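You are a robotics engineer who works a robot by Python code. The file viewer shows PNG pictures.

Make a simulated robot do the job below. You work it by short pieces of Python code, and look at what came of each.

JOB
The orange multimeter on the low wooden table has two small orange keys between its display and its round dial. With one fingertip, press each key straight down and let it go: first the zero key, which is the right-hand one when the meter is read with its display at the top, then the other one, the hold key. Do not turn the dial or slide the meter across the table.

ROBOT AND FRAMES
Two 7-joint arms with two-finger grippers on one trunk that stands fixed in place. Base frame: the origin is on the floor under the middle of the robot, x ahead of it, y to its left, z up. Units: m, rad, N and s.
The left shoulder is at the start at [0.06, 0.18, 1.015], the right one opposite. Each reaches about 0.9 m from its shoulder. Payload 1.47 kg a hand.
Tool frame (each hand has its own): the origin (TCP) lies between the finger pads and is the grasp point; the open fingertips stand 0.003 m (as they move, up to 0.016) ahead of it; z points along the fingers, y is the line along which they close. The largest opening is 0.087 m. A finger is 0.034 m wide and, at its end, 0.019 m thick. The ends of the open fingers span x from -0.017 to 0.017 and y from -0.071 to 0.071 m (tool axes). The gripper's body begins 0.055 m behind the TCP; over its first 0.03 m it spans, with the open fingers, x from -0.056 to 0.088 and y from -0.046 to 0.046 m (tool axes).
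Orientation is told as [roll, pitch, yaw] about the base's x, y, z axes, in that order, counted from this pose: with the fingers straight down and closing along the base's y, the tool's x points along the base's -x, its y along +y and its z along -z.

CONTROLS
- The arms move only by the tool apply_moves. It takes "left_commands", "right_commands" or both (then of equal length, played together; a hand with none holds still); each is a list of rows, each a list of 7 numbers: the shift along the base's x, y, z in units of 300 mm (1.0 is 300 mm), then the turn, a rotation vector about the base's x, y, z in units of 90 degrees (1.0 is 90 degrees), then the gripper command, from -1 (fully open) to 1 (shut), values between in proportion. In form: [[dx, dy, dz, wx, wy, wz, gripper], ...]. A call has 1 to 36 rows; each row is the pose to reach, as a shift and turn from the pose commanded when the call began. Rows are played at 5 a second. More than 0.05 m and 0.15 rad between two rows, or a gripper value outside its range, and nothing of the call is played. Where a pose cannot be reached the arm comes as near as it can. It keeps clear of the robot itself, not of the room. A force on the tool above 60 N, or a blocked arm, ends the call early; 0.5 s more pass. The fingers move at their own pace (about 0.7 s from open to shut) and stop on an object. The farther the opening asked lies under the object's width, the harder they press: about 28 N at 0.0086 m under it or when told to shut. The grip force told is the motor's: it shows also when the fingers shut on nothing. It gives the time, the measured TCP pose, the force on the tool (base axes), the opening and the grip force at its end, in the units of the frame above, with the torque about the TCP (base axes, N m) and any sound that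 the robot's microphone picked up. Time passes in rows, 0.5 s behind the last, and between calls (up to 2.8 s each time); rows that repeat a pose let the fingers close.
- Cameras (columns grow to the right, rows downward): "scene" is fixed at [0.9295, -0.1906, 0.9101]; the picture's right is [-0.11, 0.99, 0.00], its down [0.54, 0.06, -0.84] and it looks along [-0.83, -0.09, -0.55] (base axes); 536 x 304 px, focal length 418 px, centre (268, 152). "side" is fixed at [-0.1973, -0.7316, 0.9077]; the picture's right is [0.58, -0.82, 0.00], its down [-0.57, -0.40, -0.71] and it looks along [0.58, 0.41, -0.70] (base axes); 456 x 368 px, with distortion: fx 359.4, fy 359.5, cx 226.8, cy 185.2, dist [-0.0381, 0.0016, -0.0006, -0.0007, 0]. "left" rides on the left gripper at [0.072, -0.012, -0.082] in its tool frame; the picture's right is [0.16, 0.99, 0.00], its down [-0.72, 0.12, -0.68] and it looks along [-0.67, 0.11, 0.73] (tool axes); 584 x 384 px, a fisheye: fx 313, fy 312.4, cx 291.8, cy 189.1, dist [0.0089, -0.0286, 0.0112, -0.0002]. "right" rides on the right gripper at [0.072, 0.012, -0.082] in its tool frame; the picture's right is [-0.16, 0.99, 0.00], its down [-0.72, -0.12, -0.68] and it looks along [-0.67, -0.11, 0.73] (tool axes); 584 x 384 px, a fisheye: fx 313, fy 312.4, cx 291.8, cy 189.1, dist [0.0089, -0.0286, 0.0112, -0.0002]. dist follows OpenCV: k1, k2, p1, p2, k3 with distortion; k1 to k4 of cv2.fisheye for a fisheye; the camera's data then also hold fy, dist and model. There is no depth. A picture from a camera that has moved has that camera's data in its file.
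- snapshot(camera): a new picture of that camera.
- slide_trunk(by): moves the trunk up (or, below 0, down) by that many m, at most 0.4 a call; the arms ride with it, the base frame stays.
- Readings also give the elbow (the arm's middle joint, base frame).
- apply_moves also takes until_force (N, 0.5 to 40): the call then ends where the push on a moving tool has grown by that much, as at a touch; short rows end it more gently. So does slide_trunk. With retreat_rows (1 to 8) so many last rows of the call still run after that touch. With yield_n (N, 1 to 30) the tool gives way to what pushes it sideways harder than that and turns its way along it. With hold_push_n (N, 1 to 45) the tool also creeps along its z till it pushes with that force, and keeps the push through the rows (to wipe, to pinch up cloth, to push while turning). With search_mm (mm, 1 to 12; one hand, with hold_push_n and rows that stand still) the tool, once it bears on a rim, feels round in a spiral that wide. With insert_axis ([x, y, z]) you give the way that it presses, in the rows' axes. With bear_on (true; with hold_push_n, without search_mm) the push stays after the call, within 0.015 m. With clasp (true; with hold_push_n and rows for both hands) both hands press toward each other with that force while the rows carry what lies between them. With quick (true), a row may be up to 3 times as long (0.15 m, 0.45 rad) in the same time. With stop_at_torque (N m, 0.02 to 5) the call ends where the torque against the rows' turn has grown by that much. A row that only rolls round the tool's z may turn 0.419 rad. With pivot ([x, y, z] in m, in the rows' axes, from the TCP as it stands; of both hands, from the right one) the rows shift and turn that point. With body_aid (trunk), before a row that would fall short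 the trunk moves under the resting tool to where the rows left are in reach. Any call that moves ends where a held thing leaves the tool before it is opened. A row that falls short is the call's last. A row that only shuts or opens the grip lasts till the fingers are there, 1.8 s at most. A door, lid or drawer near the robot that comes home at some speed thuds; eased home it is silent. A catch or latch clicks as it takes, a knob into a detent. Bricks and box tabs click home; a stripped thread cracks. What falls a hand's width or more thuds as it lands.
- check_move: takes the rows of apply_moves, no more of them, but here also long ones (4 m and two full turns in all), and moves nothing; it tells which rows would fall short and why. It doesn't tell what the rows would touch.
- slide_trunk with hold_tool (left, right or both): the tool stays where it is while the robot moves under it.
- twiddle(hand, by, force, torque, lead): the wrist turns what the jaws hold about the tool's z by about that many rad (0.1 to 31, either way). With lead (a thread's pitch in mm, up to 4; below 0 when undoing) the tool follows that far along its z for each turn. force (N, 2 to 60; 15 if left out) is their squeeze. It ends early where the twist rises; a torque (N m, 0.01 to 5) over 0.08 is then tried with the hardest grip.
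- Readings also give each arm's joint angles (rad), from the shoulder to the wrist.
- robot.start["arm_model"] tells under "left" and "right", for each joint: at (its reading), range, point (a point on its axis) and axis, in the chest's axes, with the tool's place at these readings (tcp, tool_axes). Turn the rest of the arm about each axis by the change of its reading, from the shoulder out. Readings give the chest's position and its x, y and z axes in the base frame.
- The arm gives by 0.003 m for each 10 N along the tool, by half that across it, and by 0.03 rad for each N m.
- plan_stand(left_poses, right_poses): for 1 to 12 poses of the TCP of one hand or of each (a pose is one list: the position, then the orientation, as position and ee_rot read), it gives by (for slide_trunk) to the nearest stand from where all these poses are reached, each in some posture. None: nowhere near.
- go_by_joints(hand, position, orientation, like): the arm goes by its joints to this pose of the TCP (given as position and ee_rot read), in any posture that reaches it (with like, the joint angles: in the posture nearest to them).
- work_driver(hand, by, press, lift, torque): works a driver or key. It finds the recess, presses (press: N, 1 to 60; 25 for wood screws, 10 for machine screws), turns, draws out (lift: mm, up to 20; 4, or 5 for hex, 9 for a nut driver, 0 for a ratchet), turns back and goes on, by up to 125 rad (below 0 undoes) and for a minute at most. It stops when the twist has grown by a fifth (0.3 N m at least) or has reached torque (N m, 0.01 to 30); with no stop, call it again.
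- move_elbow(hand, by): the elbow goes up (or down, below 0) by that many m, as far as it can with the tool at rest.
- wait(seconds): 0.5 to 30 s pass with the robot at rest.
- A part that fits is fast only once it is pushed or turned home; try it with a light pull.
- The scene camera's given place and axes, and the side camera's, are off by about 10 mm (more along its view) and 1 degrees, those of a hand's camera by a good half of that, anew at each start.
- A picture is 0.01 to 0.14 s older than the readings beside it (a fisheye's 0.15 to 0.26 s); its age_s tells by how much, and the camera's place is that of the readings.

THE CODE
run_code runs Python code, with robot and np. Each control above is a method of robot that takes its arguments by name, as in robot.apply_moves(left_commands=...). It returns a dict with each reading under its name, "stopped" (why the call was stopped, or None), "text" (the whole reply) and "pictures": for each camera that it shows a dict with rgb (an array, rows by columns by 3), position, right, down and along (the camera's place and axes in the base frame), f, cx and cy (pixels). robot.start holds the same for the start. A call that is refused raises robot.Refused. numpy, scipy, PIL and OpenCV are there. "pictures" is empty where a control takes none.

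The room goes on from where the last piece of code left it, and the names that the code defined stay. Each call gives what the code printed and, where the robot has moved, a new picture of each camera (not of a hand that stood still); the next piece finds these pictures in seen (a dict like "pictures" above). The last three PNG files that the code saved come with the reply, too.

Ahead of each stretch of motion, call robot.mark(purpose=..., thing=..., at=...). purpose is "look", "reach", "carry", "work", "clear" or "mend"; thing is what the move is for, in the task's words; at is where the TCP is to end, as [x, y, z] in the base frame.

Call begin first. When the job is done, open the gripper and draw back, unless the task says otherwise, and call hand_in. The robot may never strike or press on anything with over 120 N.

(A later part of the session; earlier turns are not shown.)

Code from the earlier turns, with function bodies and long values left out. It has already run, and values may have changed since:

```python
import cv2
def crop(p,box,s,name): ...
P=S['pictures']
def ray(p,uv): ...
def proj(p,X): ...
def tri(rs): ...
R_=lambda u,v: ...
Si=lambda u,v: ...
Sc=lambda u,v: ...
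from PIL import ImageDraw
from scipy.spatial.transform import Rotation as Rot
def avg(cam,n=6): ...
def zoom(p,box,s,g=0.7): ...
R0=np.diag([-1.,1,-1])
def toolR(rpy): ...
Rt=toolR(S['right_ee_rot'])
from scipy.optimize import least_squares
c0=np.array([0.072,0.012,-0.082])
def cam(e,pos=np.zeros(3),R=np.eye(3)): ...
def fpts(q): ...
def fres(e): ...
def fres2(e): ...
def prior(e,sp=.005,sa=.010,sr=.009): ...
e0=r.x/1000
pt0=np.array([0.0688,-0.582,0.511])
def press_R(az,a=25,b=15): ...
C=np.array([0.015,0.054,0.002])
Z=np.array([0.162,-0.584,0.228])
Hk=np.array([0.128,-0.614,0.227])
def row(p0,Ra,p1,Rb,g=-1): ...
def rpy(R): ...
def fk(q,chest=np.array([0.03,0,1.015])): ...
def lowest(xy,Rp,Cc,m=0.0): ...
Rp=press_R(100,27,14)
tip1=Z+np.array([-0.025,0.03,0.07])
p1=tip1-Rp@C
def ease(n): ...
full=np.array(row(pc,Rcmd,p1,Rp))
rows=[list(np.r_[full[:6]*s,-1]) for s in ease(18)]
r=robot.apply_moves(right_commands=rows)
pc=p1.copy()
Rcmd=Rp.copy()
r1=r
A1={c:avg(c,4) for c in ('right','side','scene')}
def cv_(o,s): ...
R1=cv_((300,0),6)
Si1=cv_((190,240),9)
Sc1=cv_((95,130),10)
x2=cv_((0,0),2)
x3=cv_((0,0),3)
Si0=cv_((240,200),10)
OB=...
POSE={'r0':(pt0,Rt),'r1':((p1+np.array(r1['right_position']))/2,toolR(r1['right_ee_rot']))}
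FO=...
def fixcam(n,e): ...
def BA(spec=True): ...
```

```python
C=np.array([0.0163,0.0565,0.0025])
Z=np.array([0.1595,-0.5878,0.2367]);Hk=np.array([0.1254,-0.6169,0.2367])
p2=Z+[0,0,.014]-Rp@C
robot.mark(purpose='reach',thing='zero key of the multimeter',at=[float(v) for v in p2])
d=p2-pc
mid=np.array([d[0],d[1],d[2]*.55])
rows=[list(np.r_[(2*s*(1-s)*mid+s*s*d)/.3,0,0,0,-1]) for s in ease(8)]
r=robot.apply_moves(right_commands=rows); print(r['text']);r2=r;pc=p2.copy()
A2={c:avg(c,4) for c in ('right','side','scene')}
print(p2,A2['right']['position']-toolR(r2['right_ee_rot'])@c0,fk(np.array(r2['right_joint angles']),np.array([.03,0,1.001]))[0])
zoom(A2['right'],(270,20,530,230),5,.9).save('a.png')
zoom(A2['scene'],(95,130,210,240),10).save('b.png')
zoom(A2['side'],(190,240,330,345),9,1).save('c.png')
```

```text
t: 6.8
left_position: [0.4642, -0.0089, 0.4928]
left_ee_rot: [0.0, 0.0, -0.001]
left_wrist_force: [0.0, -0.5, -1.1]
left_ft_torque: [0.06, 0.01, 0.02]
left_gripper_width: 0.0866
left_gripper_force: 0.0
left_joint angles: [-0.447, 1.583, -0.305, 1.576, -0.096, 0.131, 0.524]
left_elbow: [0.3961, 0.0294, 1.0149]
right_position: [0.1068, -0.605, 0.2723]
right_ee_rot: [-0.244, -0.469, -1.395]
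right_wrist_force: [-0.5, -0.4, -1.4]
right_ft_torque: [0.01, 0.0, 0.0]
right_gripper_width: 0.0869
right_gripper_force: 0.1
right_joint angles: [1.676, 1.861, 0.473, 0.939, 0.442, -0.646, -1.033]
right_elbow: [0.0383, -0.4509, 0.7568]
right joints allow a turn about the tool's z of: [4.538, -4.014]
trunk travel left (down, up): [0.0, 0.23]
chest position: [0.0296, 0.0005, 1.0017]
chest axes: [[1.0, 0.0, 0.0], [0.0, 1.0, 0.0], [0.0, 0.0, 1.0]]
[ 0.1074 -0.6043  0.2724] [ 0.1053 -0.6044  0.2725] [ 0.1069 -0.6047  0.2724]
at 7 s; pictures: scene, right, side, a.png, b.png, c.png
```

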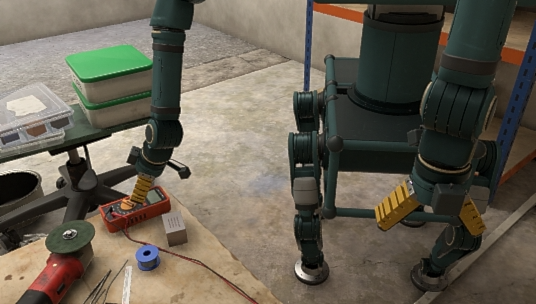

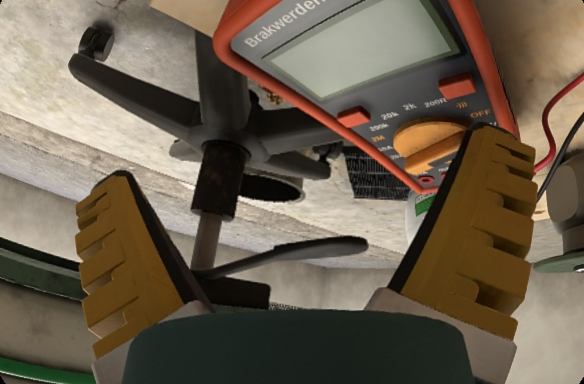

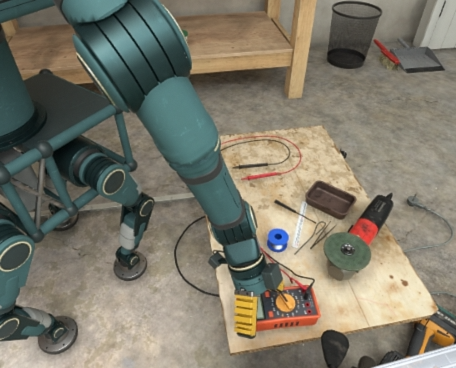

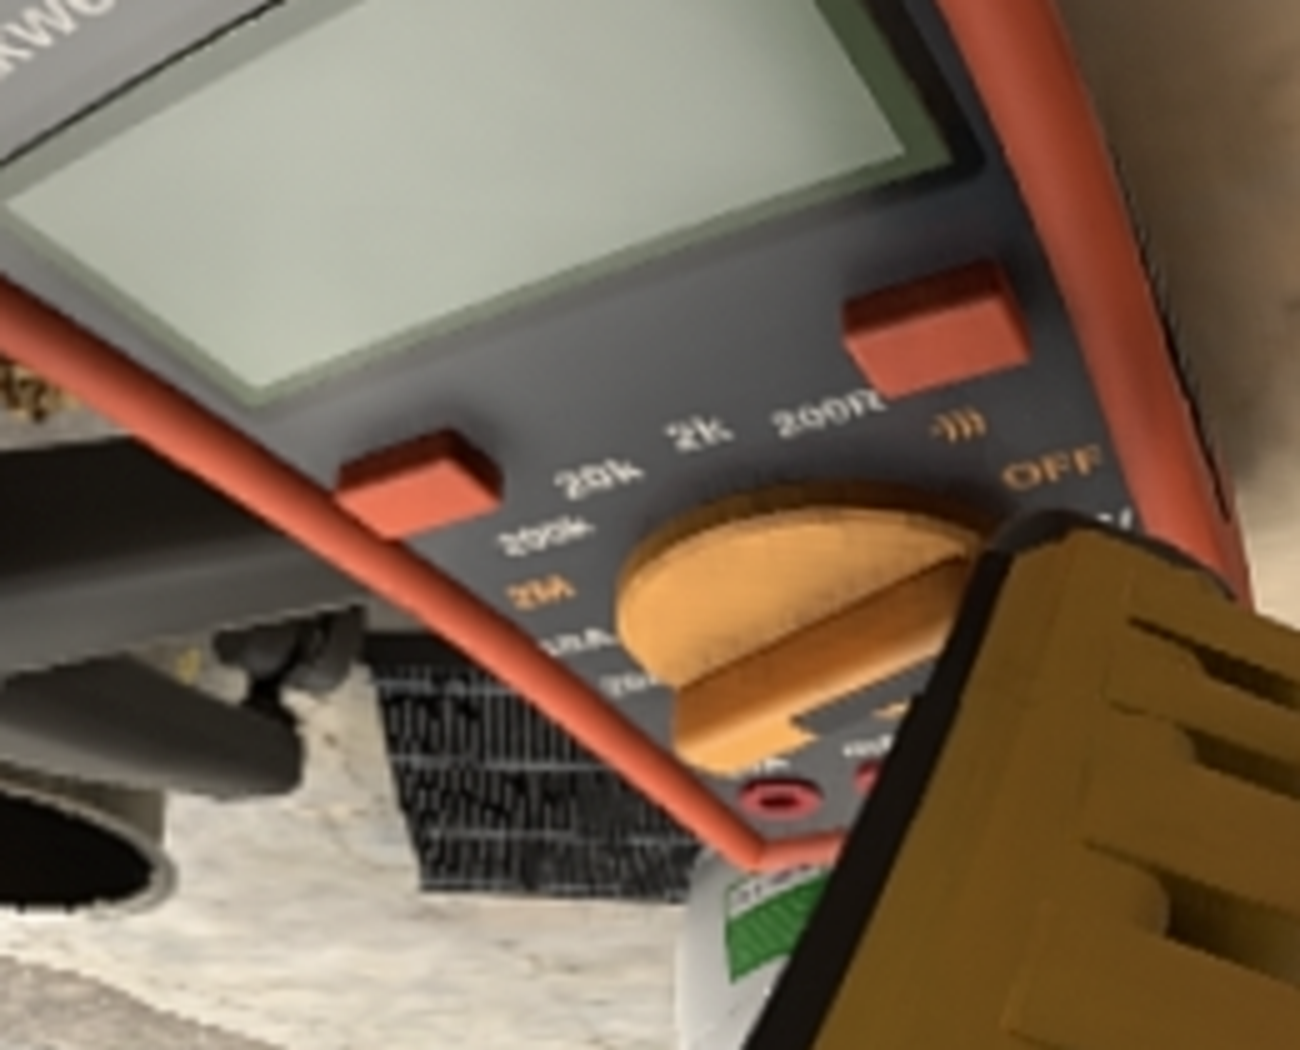

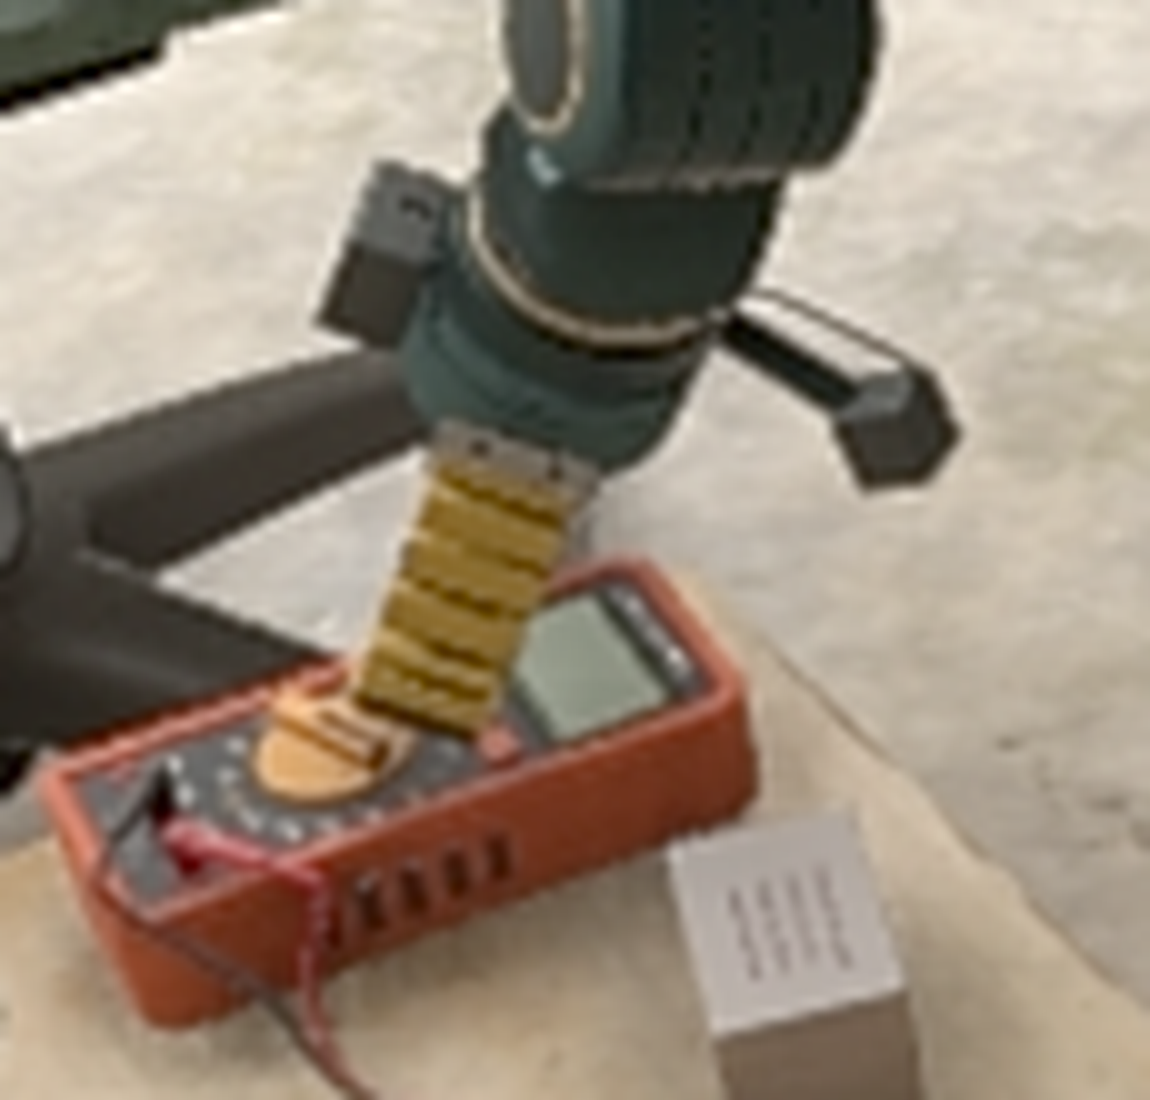

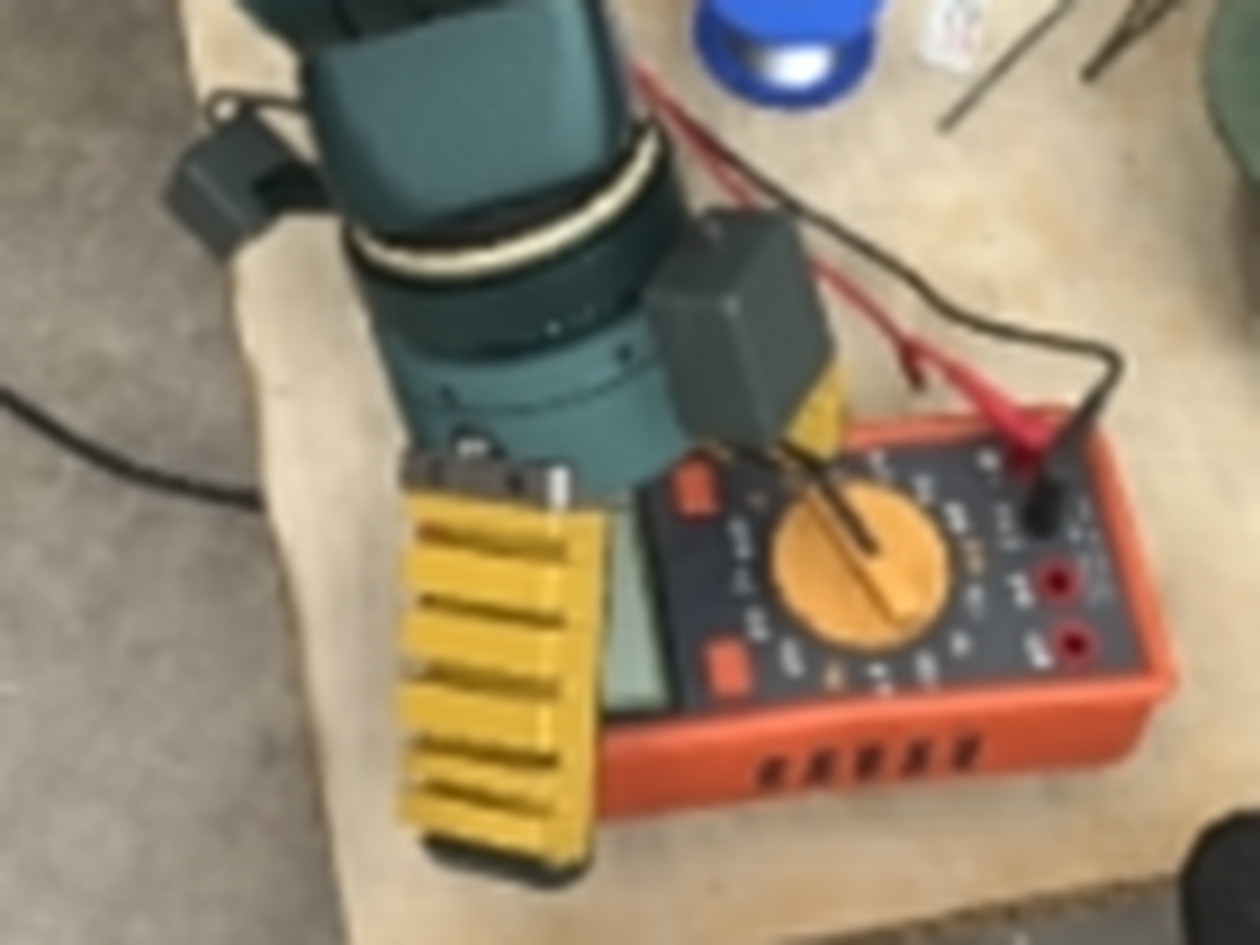

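```python
R2=cv_((270,20),5)
OB['r2']={'zero':R2(940,350),'hold':R2(416,502),'TL':R2(3,205),'BR':R2(905,151),'BL':R2(256,390),'dio':R2(958,427),'off':R2(1052,468),'2k':R2(699,433),'20k':R2(598,477),'200k':R2(545,535),'2M':R2(541,592),'s1':R2(778,798)}
POSE['r2']=(np.array([0.1067,-0.6046,0.2724]),toolR(r2['right_ee_rot']))
FO+=[('side','r2',0,1,-1,Si1(400,822)),('side','r2',0,-1,-1,Si1(545,850)),('side','r2',11,1,-1,Si1(408,492)),('side','r2',11,-1,-1,Si1(552,505)),('scene','r2',0,-1,1,Sc1(354,688)),('scene','r2',0,1,1,Sc1(487,718)),('scene','r2',11,-1,1,Sc1(437,459)),('scene','r2',11,1,1,Sc1(570,493))]
def fres2(e):
    q=cam(e);X=fpts(q)
    return np.r_[fres(e),(X[:18,0]-X[:18,0].mean())/.001,(X[:18,0].mean()-.017)/.001,(X[19,1]-.056)/.0015,(X[19,2]+.0005)/.0015]
for spec in (False,True):
    x,cs,ps,X=BA(spec);print(x[:36].reshape(-1,6));print({k:X[k] for k in('zero','hold','2k','TL','TR','BR','BL')});print(fpts(cam(x[:6]))[[0,11,18,19]])
    print('corner-key',ps['r2'][0]+ps['r2'][1]@C-X['zero'])
mr=X['zero']-X['hold'];mr[2]=0;mr/=np.linalg.norm(mr);mu=np.cross([0,0,1],mr);Mm=np.stack([mr,mu,[0,0,1]])
def onz(q,uv,z):
    o,d=ray(q,uv);return o+d*(z-o[2])/d[2]
print('key corners',[Mm@(onz(cs['r2'],R2(*u),X['zero'][2])-X['zero']) for u in((845,341),(997,296),(1028,358),(889,401))])
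T=tri([ray(cs['r1'],R1(843,736)),ray(cs['r2'],R2(790,718))]);print('ridge top',Mm@(T[0]-X['zero']),T[1])
print('ridge end',Mm@(onz(cs['r1'],R1(990,632),T[0][2])-X['zero']))
print('finger end',[Mm@(Rp@np.array(v)) for v in([-.033,0,0],[0,.015,-.0114],[-.033,.015,-.0114],[0,-.113,0])])
im=zoom(A2['right'],(400,50,530,170),9,.7);D=ImageDraw.Draw(im)
cw=ps['r2'][0]+ps['r2'][1]@C
for h in (0,.005,.01,cw[2]-X['zero'][2]):
    u=(proj(cs['r2'],cw-[0,0,h])[0]+.5-[400,50])*9;D.ellipse([u[0]-5,u[1]-5,u[0]+5,u[1]+5],fill='cyan')
im.save('a.png')
```

```text
r0 rms 0.41260731036686493 max 1.4059464560045072
r1 rms 0.2631242396139382 max 0.7086412477137856
side rms 0.3005842325995026 max 0.7691198428317421
scene rms 0.2025327195989036 max 0.660937328277555
r2 rms 0.13531256006743286 max 0.28129161921711443
side r1 0 [-0.4484  0.2812]
side r1 0 [-1.0957 -0.3657]
side r1 11 [-0.3292  0.2782]
side r1 11 [-0.0704  0.7349]
side r0 0 [0.387 0.609]
side r0 0 [-0.0128 -0.2427]
side r0 11 [ 0.4826 -0.6192]
side r0 11 [-0.1765  0.0964]
scene r1 0 [ 0.2149 -0.1726]
scene r1 0 [1.2661 1.2002]
scene r1 11 [-0.8466 -0.7482]
scene r1 11 [0.5819 0.6488]
side r2 0 [-0.4581 -0.5148]
side r2 0 [-0.5644 -0.371 ]
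side r2 11 [-0.1972 -0.0905]
side r2 11 [0.1616 0.6309]
scene r2 0 [-0.4037 -0.3005]
scene r2 0 [-0.1403  0.7971]
scene r2 11 [-0.1465 -0.8125]
scene r2 11 [0.5975 0.2912]
[[-0.003  -0.0021  0.0048  0.0041  0.0056  0.0053]
 [ 0.0026 -0.0046 -0.0088  0.0049 -0.0043 -0.0078]
 [ 0.0036  0.0048 -0.0112 -0.0156  0.007  -0.0075]
 [-0.0002  0.     -0.0002 -0.0005 -0.0003 -0.0001]
 [-0.0006 -0.      0.0001  0.0005  0.0009 -0.0001]
 [ 0.0008 -0.      0.0001 -0.0003 -0.0003  0.0001]]
{'zero': array([ 0.159 , -0.5876,  0.2372]), 'hold': array([ 0.1247, -0.6165,  0.2372]), '2k': array([ 0.1463, -0.6074,  0.2333]), 'TL': array([ 0.0941, -0.587 ,  0.234 ]), 'TR': array([ 0.1348, -0.5521,  0.2342]), 'BR': array([ 0.1521, -0.5731,  0.2338]), 'BL': array([ 0.1111, -0.6081,  0.2335])}
[[ 0.0167  0.0755 -0.0141]
 [ 0.0173  0.0399 -0.0653]
 [ 0.0177  0.0621 -0.002 ]
 [ 0.0169  0.0571 -0.0027]]
corner-key [ 0.0006 -0.0004  0.0135]
r0 rms 0.4153245556321358 max 1.435522369949986
r1 rms 0.26178297590820776 max 0.6932250485250506
side rms 0.29970818471747834 max 0.7692347166067179
scene rms 0.20258094177450556 max 0.6676007533747566
r2 rms 0.1357338711449272 max 0.2861006424366508
side r1 0 [-0.4379  0.2886]
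side r1 0 [-1.026  -0.3421]
side r1 11 [-0.2618  0.3732]
side r1 11 [-0.1306  0.8244]
side r0 0 [0.303  0.5599]
side r0 0 [-0.0547 -0.3447]
side r0 11 [ 0.5923 -0.6997]
side r0 11 [-0.1831  0.1671]
scene r1 0 [ 0.1862 -0.1786]
scene r1 0 [1.2839 1.2082]
scene r1 11 [-0.8134 -0.6703]
scene r1 11 [0.5017 0.6864]
side r2 0 [-0.4514 -0.494 ]
side r2 0 [-0.4994 -0.3334]
side r2 11 [-0.1274  0.0185]
side r2 11 [0.103 0.731]
scene r2 0 [-0.4427 -0.3131]
scene r2 0 [-0.1332  0.798 ]
scene r2 11 [-0.1237 -0.7408]
scene r2 11 [0.5065 0.3255]
[[-0.003  -0.002   0.0062  0.0045  0.0055  0.0058]
 [ 0.0027 -0.0035 -0.0074  0.0045 -0.0043 -0.0078]
 [ 0.0026  0.0054 -0.009  -0.0155  0.0068 -0.0076]
 [-0.0002 -0.0002 -0.0002 -0.0009 -0.0002 -0.0002]
 [-0.0005  0.0001  0.0001  0.0005  0.0009 -0.    ]
 [ 0.0008  0.0001  0.0001 -0.0003 -0.0002  0.0001]]
{'zero': array([ 0.1588, -0.588 ,  0.2362]), 'hold': array([ 0.1245, -0.6169,  0.2362]), '2k': array([ 0.1461, -0.6078,  0.2323]), 'TL': array([ 0.0939, -0.5874,  0.233 ]), 'TR': array([ 0.1346, -0.5526,  0.2332]), 'BR': array([ 0.1519, -0.5735,  0.2328]), 'BL': array([ 0.1109, -0.6085,  0.2325])}
[[ 0.0168  0.0754 -0.0128]
 [ 0.0171  0.04   -0.0639]
 [ 0.0177  0.0621 -0.0006]
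 [ 0.0169  0.0571 -0.0013]]
corner-key [0.0009 0.0002 0.0146]
key corners [array([-0.0058,  0.0036,  0.    ]), array([0.0056, 0.0038, 0.    ]), array([ 0.0056, -0.0035,  0.    ]), array([-0.0055, -0.0043,  0.    ])]
ridge top [-0.0268 -0.0349  0.0083] [3.4482926713211946e-05, 3.4482926713303636e-05]
ridge end [-0.0065 -0.0233  0.0083]
finger end [array([-0.0148, -0.0254,  0.015 ]), array([ 0.0167, -0.0058,  0.0066]), array([ 0.0019, -0.0312,  0.0216]), array([-0.0886,  0.0658,  0.0244])]
at 7 s; pictures: a.png
```

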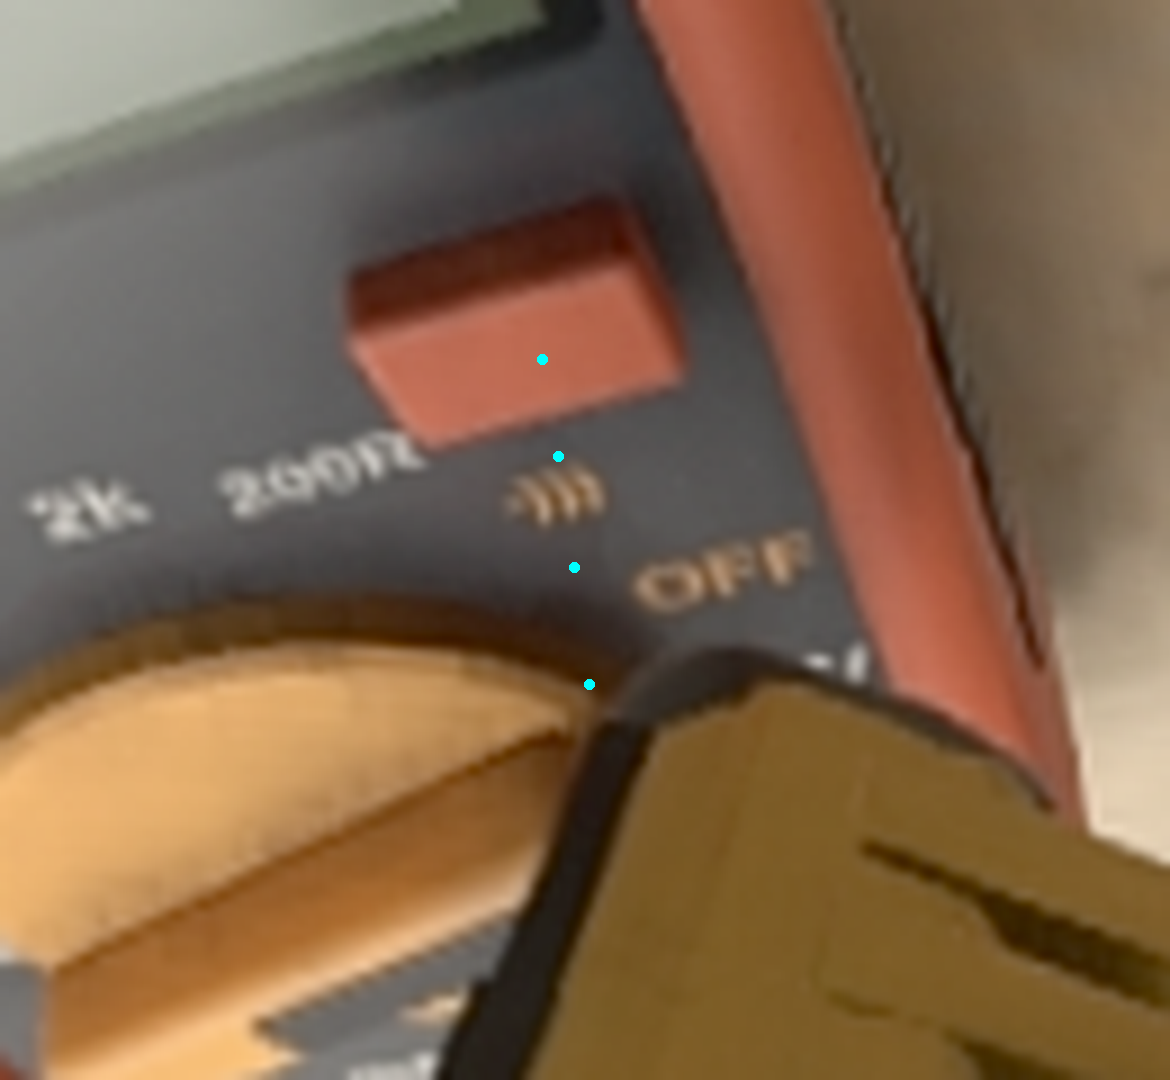

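```python
sh=-0.0025*mr+0.0025*mu
robot.mark(purpose='work',thing='zero key of the multimeter',at=[float(v) for v in pc+sh+[0,0,-.017]])
offs=[sh*.5+[0,0,-.002],sh+[0,0,-.005],sh+[0,0,-.008],sh+[0,0,-.010]]+[sh+[0,0,-z] for z in np.arange(.011,.0216,.0008)]
r=robot.apply_moves(right_commands=[list(np.r_[o/.3,0,0,0,-1]) for o in offs],until_force=5); print(r['text']);r3=r
A3=r['pictures']['right']
zoom(A3,(400,70,530,190),9,.7).save('a.png')
zoom(r['pictures']['scene'],(95,130,210,240),10).save('b.png')
```

```text
t: 9.0
left_position: [0.4641, -0.0089, 0.4927]
left_ee_rot: [0.0, 0.0, -0.001]
left_wrist_force: [0.6, -0.2, 0.0]
left_ft_torque: [-0.01, -0.01, -0.01]
left_gripper_width: 0.0866
left_gripper_force: 0.1
left_joint angles: [-0.447, 1.583, -0.305, 1.576, -0.096, 0.131, 0.524]
left_elbow: [0.3961, 0.0294, 1.0149]
right_position: [0.1042, -0.6043, 0.2616]
right_ee_rot: [-0.24, -0.473, -1.396]
right_wrist_force: [-0.8, -0.1, 1.7]
right_ft_torque: [0.01, -0.05, 0.01]
right_gripper_width: 0.0872
right_gripper_force: 0.1
right_joint angles: [1.665, 1.897, 0.466, 0.869, 0.442, -0.609, -1.035]
right_elbow: [0.0437, -0.4436, 0.7473]
right joints allow a turn about the tool's z of: [4.363, -3.84]
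trunk travel left (down, up): [0.0, 0.23]
chest position: [0.0296, 0.0005, 1.0017]
chest axes: [[1.0, 0.0, 0.0], [0.0, 1.0, 0.0], [0.0, 0.0, 1.0]]
stopped in row 8 (right hand): the force on the tool changed by as much as was asked; the commanded pose now lies on the row's line, as far along as the tool got
Traceback (most recent call last):
  File "code14", line 6, in <module>
    A3=r['pictures']['right']
       ~~~~~~~~~~~~~^^^^^^^^^
KeyError: 'right'
at 9 s; pictures: scene, right, side
```

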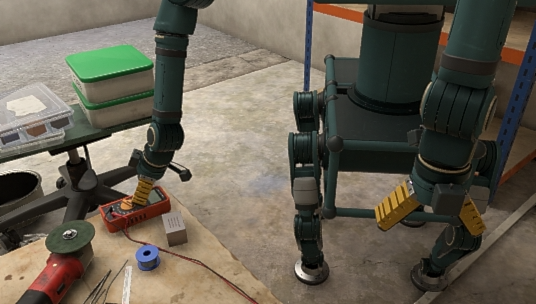

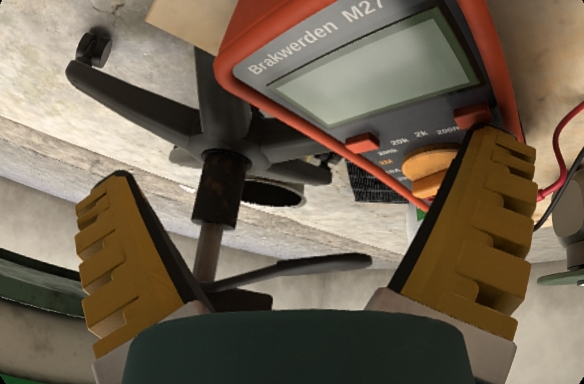

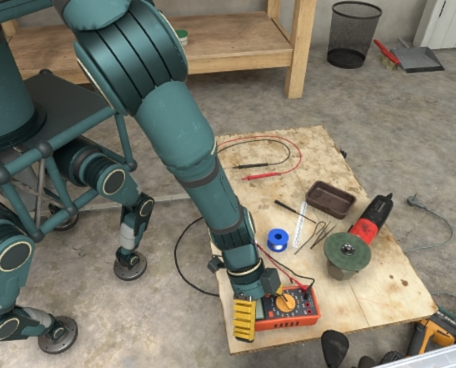

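```python
A3=dict(seen)
zoom(A3['right'],(400,70,530,190),9,.6).save('a.png')
zoom(A3['scene'],(95,130,210,240),10).save('b.png')
zoom(A3['side'],(190,240,330,345),9,1).save('c.png')
print(A3['right']['position']-toolR(r3['right_ee_rot'])@c0,fk(np.array(r3['right_joint angles']),np.array([.03,0,1.001]))[0])
```

```text
[ 0.1042 -0.6043  0.2618] [ 0.1033 -0.6048  0.2621]
at 9 s; pictures: a.png, b.png, c.png
```

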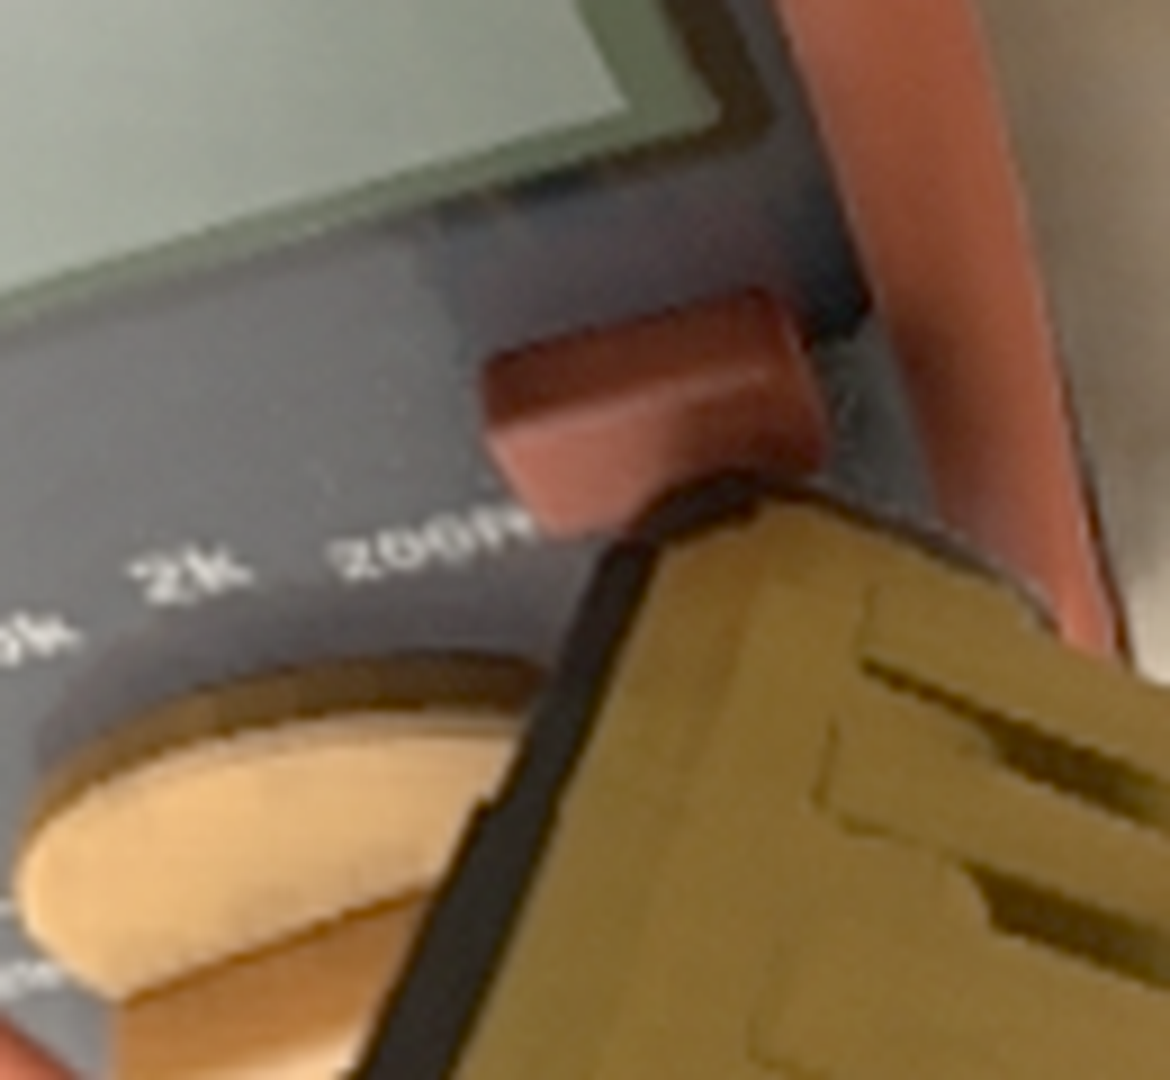

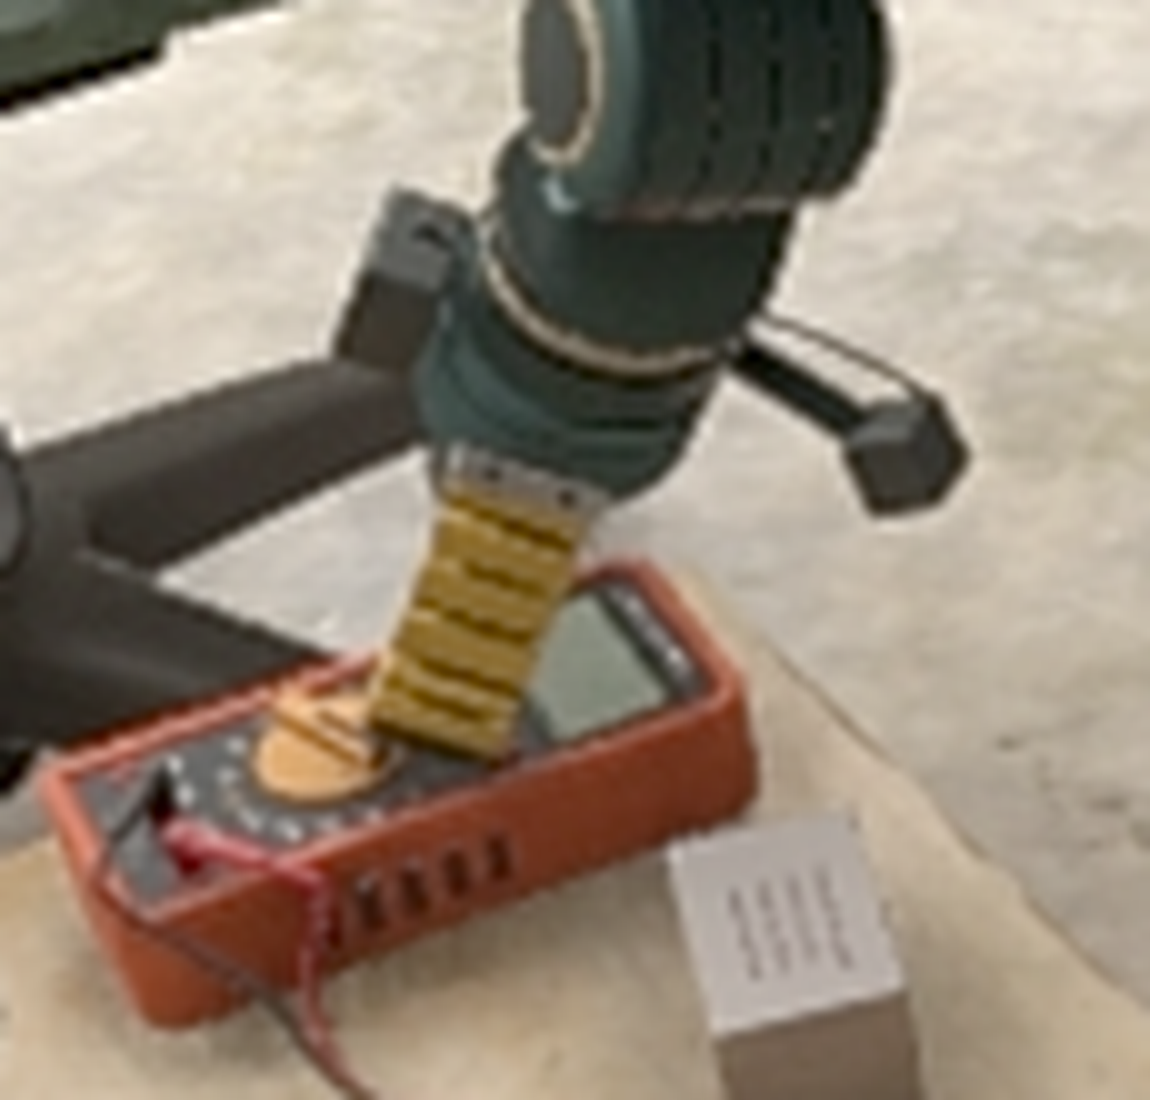

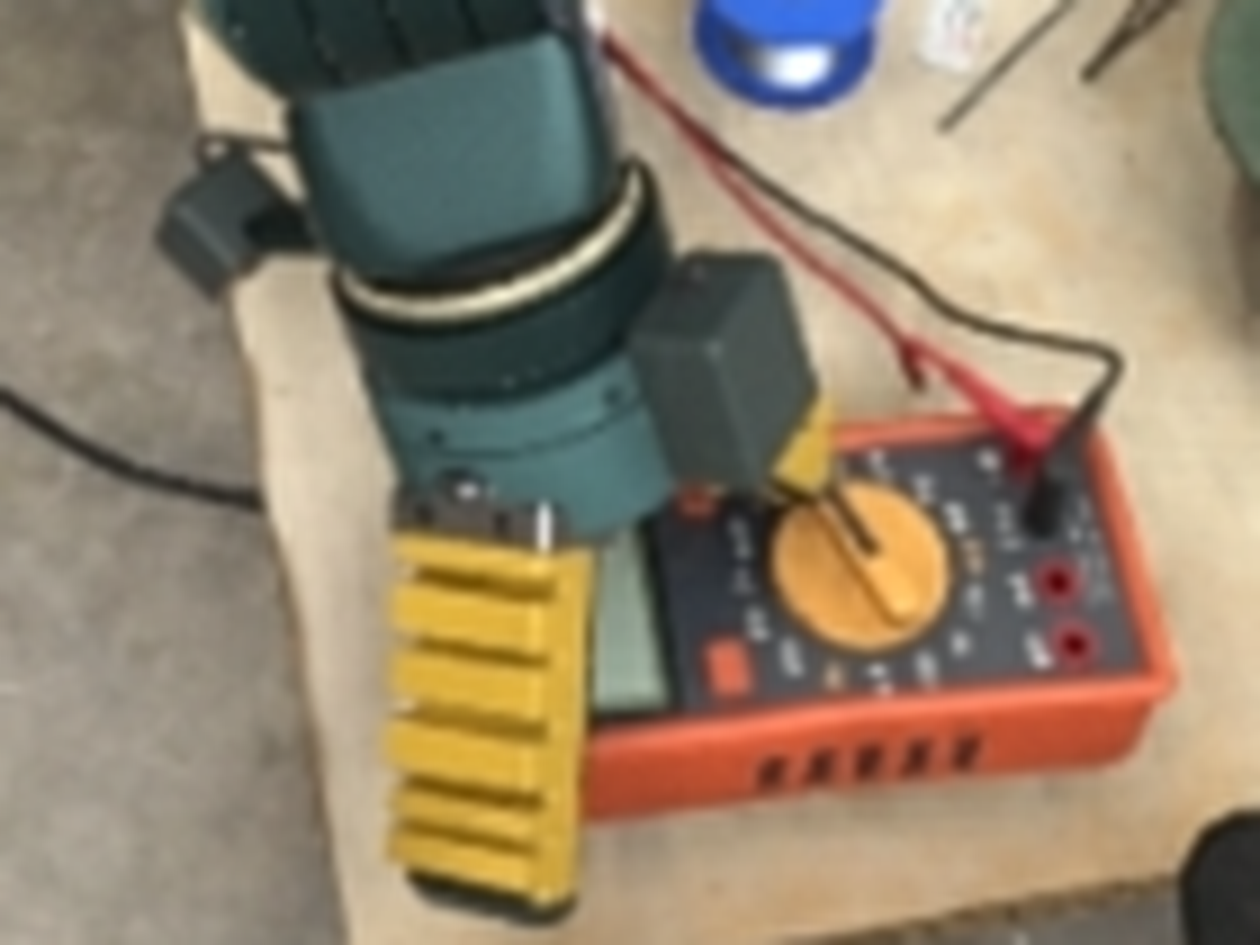

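```python
def ft(n=12):
    rs=[robot.snapshot(camera='right') for _ in range(n)]
    p=dict(rs[-1]['pictures']['right']);p['rgb']=np.mean([q['pictures']['right']['rgb'] for q in rs],0).astype(np.uint8)
    if 'right_wrist_force' in rs[0]:
        f=np.array([q['right_wrist_force'] for q in rs]);t=np.array([q['right_ft_torque'] for q in rs])
        print('F',f.mean(0),f.std(0),'T',t.mean(0),t.std(0),rs[-1]['right_gripper_width'],rs[-1]['right_position'])
    else: print(rs[0]['text'])
    return p
B3=ft()
zoom(B3,(430,90,520,160),13,.6).save('a.png')
def shift(a,b,box):
    g=lambda p:cv2.cvtColor(np.asarray(p['rgb']),cv2.COLOR_RGB2GRAY)[box[1]:box[3],box[0]:box[2]].astype(np.float32)
    W=np.eye(2,3,dtype=np.float32);c,W=cv2.findTransformECC(g(a),g(b),W,cv2.MOTION_TRANSLATION);return round(c,3),W[:,2]
print('finger+',shift(A2['right'],B3,(485,138,530,190)),'finger-',shift(A2['right'],B3,(82,195,125,250)))
```

```text
taken
finger+ (0.895, array([5.8499, 2.5131], dtype=float32)) finger- (0.945, array([-0.5663,  0.4371], dtype=float32))
at 9 s; pictures: a.png
```

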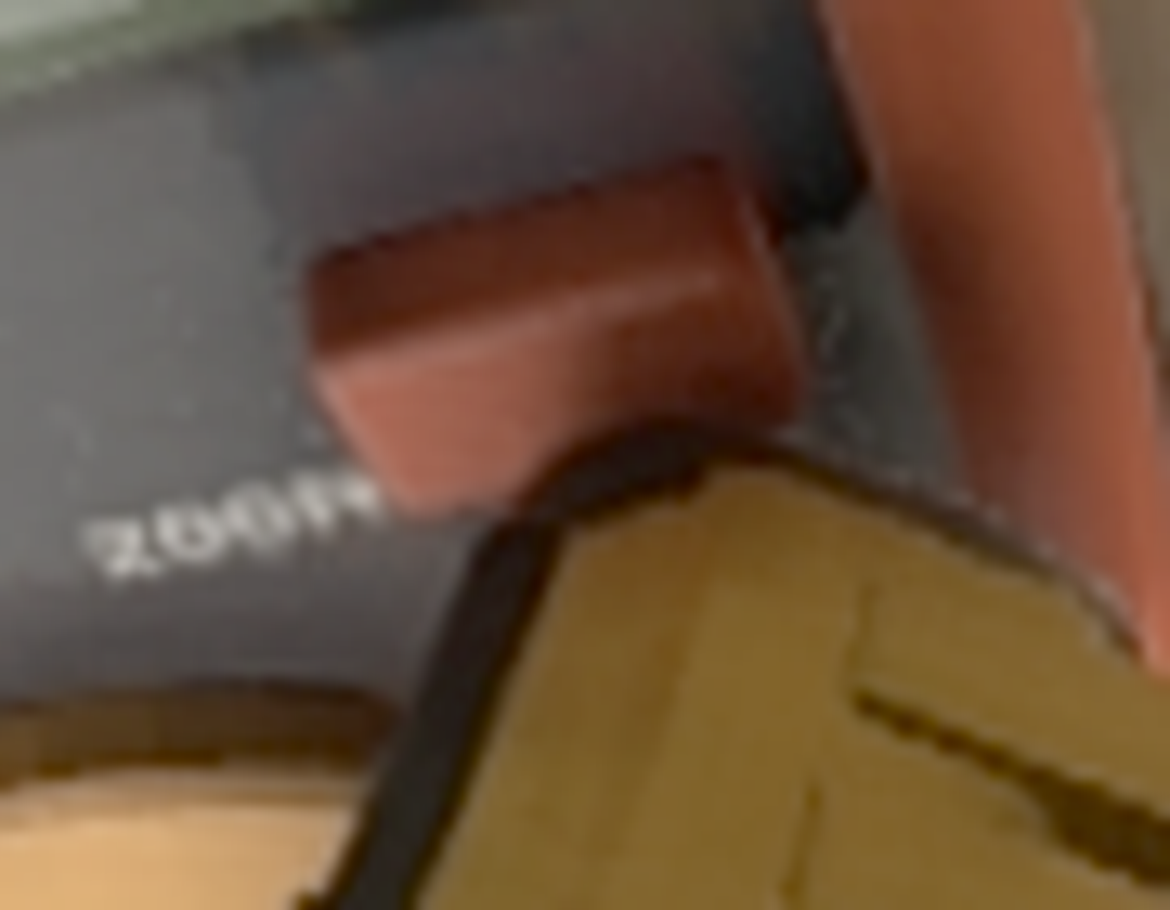

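```python
for i in range(2):
    w=robot.wait(seconds=0.7);print(w['right_wrist_force'],w['right_ft_torque'],w['right_gripper_width'],w['right_position'],w['left_wrist_force'])
print(w['text'])
R3=cv_((400,70),9)
zoom(B3,(250,0,540,220),5,.8).save('a.png')
o3={'BR':R3(626,106),'2k':R3(190,575)}
q=cam(x[:6],np.array([0.1042,-0.6043,0.2617]),toolR(r3['right_ee_rot']))
for k in('BR','2k','zero','hold','TL','TR','BL','20k','2M'):print(k,(proj(q,X[k])[0]+.5-[250,0])*5)
```

```text
[-0.4, 1.4, 0.7] [0.02, -0.05, 0.07] 0.0872 [0.1042, -0.6043, 0.2616] [0.4, -0.1, -0.2]
[0.1, 0.9, 0.5] [0.02, -0.08, 0.03] 0.0872 [0.1042, -0.6044, 0.2617] [-0.5, -0.7, 0.7]
t: 10.4
left_position: [0.4641, -0.0089, 0.4928]
left_ee_rot: [0.0, 0.0, -0.001]
left_wrist_force: [-0.5, -0.7, 0.7]
left_mean force: [0.07, -0.25, -0.4]
left_ft_torque: [0.02, -0.02, -0.01]
left_gripper_width: 0.0866
left_gripper_force: 0.1
left_joint angles: [-0.447, 1.583, -0.305, 1.576, -0.096, 0.131, 0.524]
left_elbow: [0.3961, 0.0294, 1.0149]
right_position: [0.1042, -0.6044, 0.2617]
right_ee_rot: [-0.24, -0.473, -1.394]
right_wrist_force: [0.1, 0.9, 0.5]
right_mean force: [-0.12, 0.62, 1.12]
right_ft_torque: [0.02, -0.08, 0.03]
right_gripper_width: 0.0872
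right_gripper_force: 0.3
right_joint angles: [1.665, 1.897, 0.466, 0.867, 0.443, -0.609, -1.035]
right_elbow: [0.0488, -0.4431, 0.7466]
trunk travel left (down, up): [0.0, 0.23]
chest position: [0.0296, 0.0006, 1.0017]
chest axes: [[1.0, 0.0, 0.0], [0.0, 1.0, -0.0001], [0.0, 0.0001, 1.0]]
BR [1080.4147  393.2302]
2k [842.7015 655.0292]
zero [1100.9871  587.2546]
hold [549.1734 721.9305]
TL [122.3558 429.2708]
TR [895.4979  73.3524]
BL [383.4683 610.1224]
20k [736.5092 695.0274]
2M [671.3044 798.1205]
at 10 s; pictures: scene, side, a.png
```

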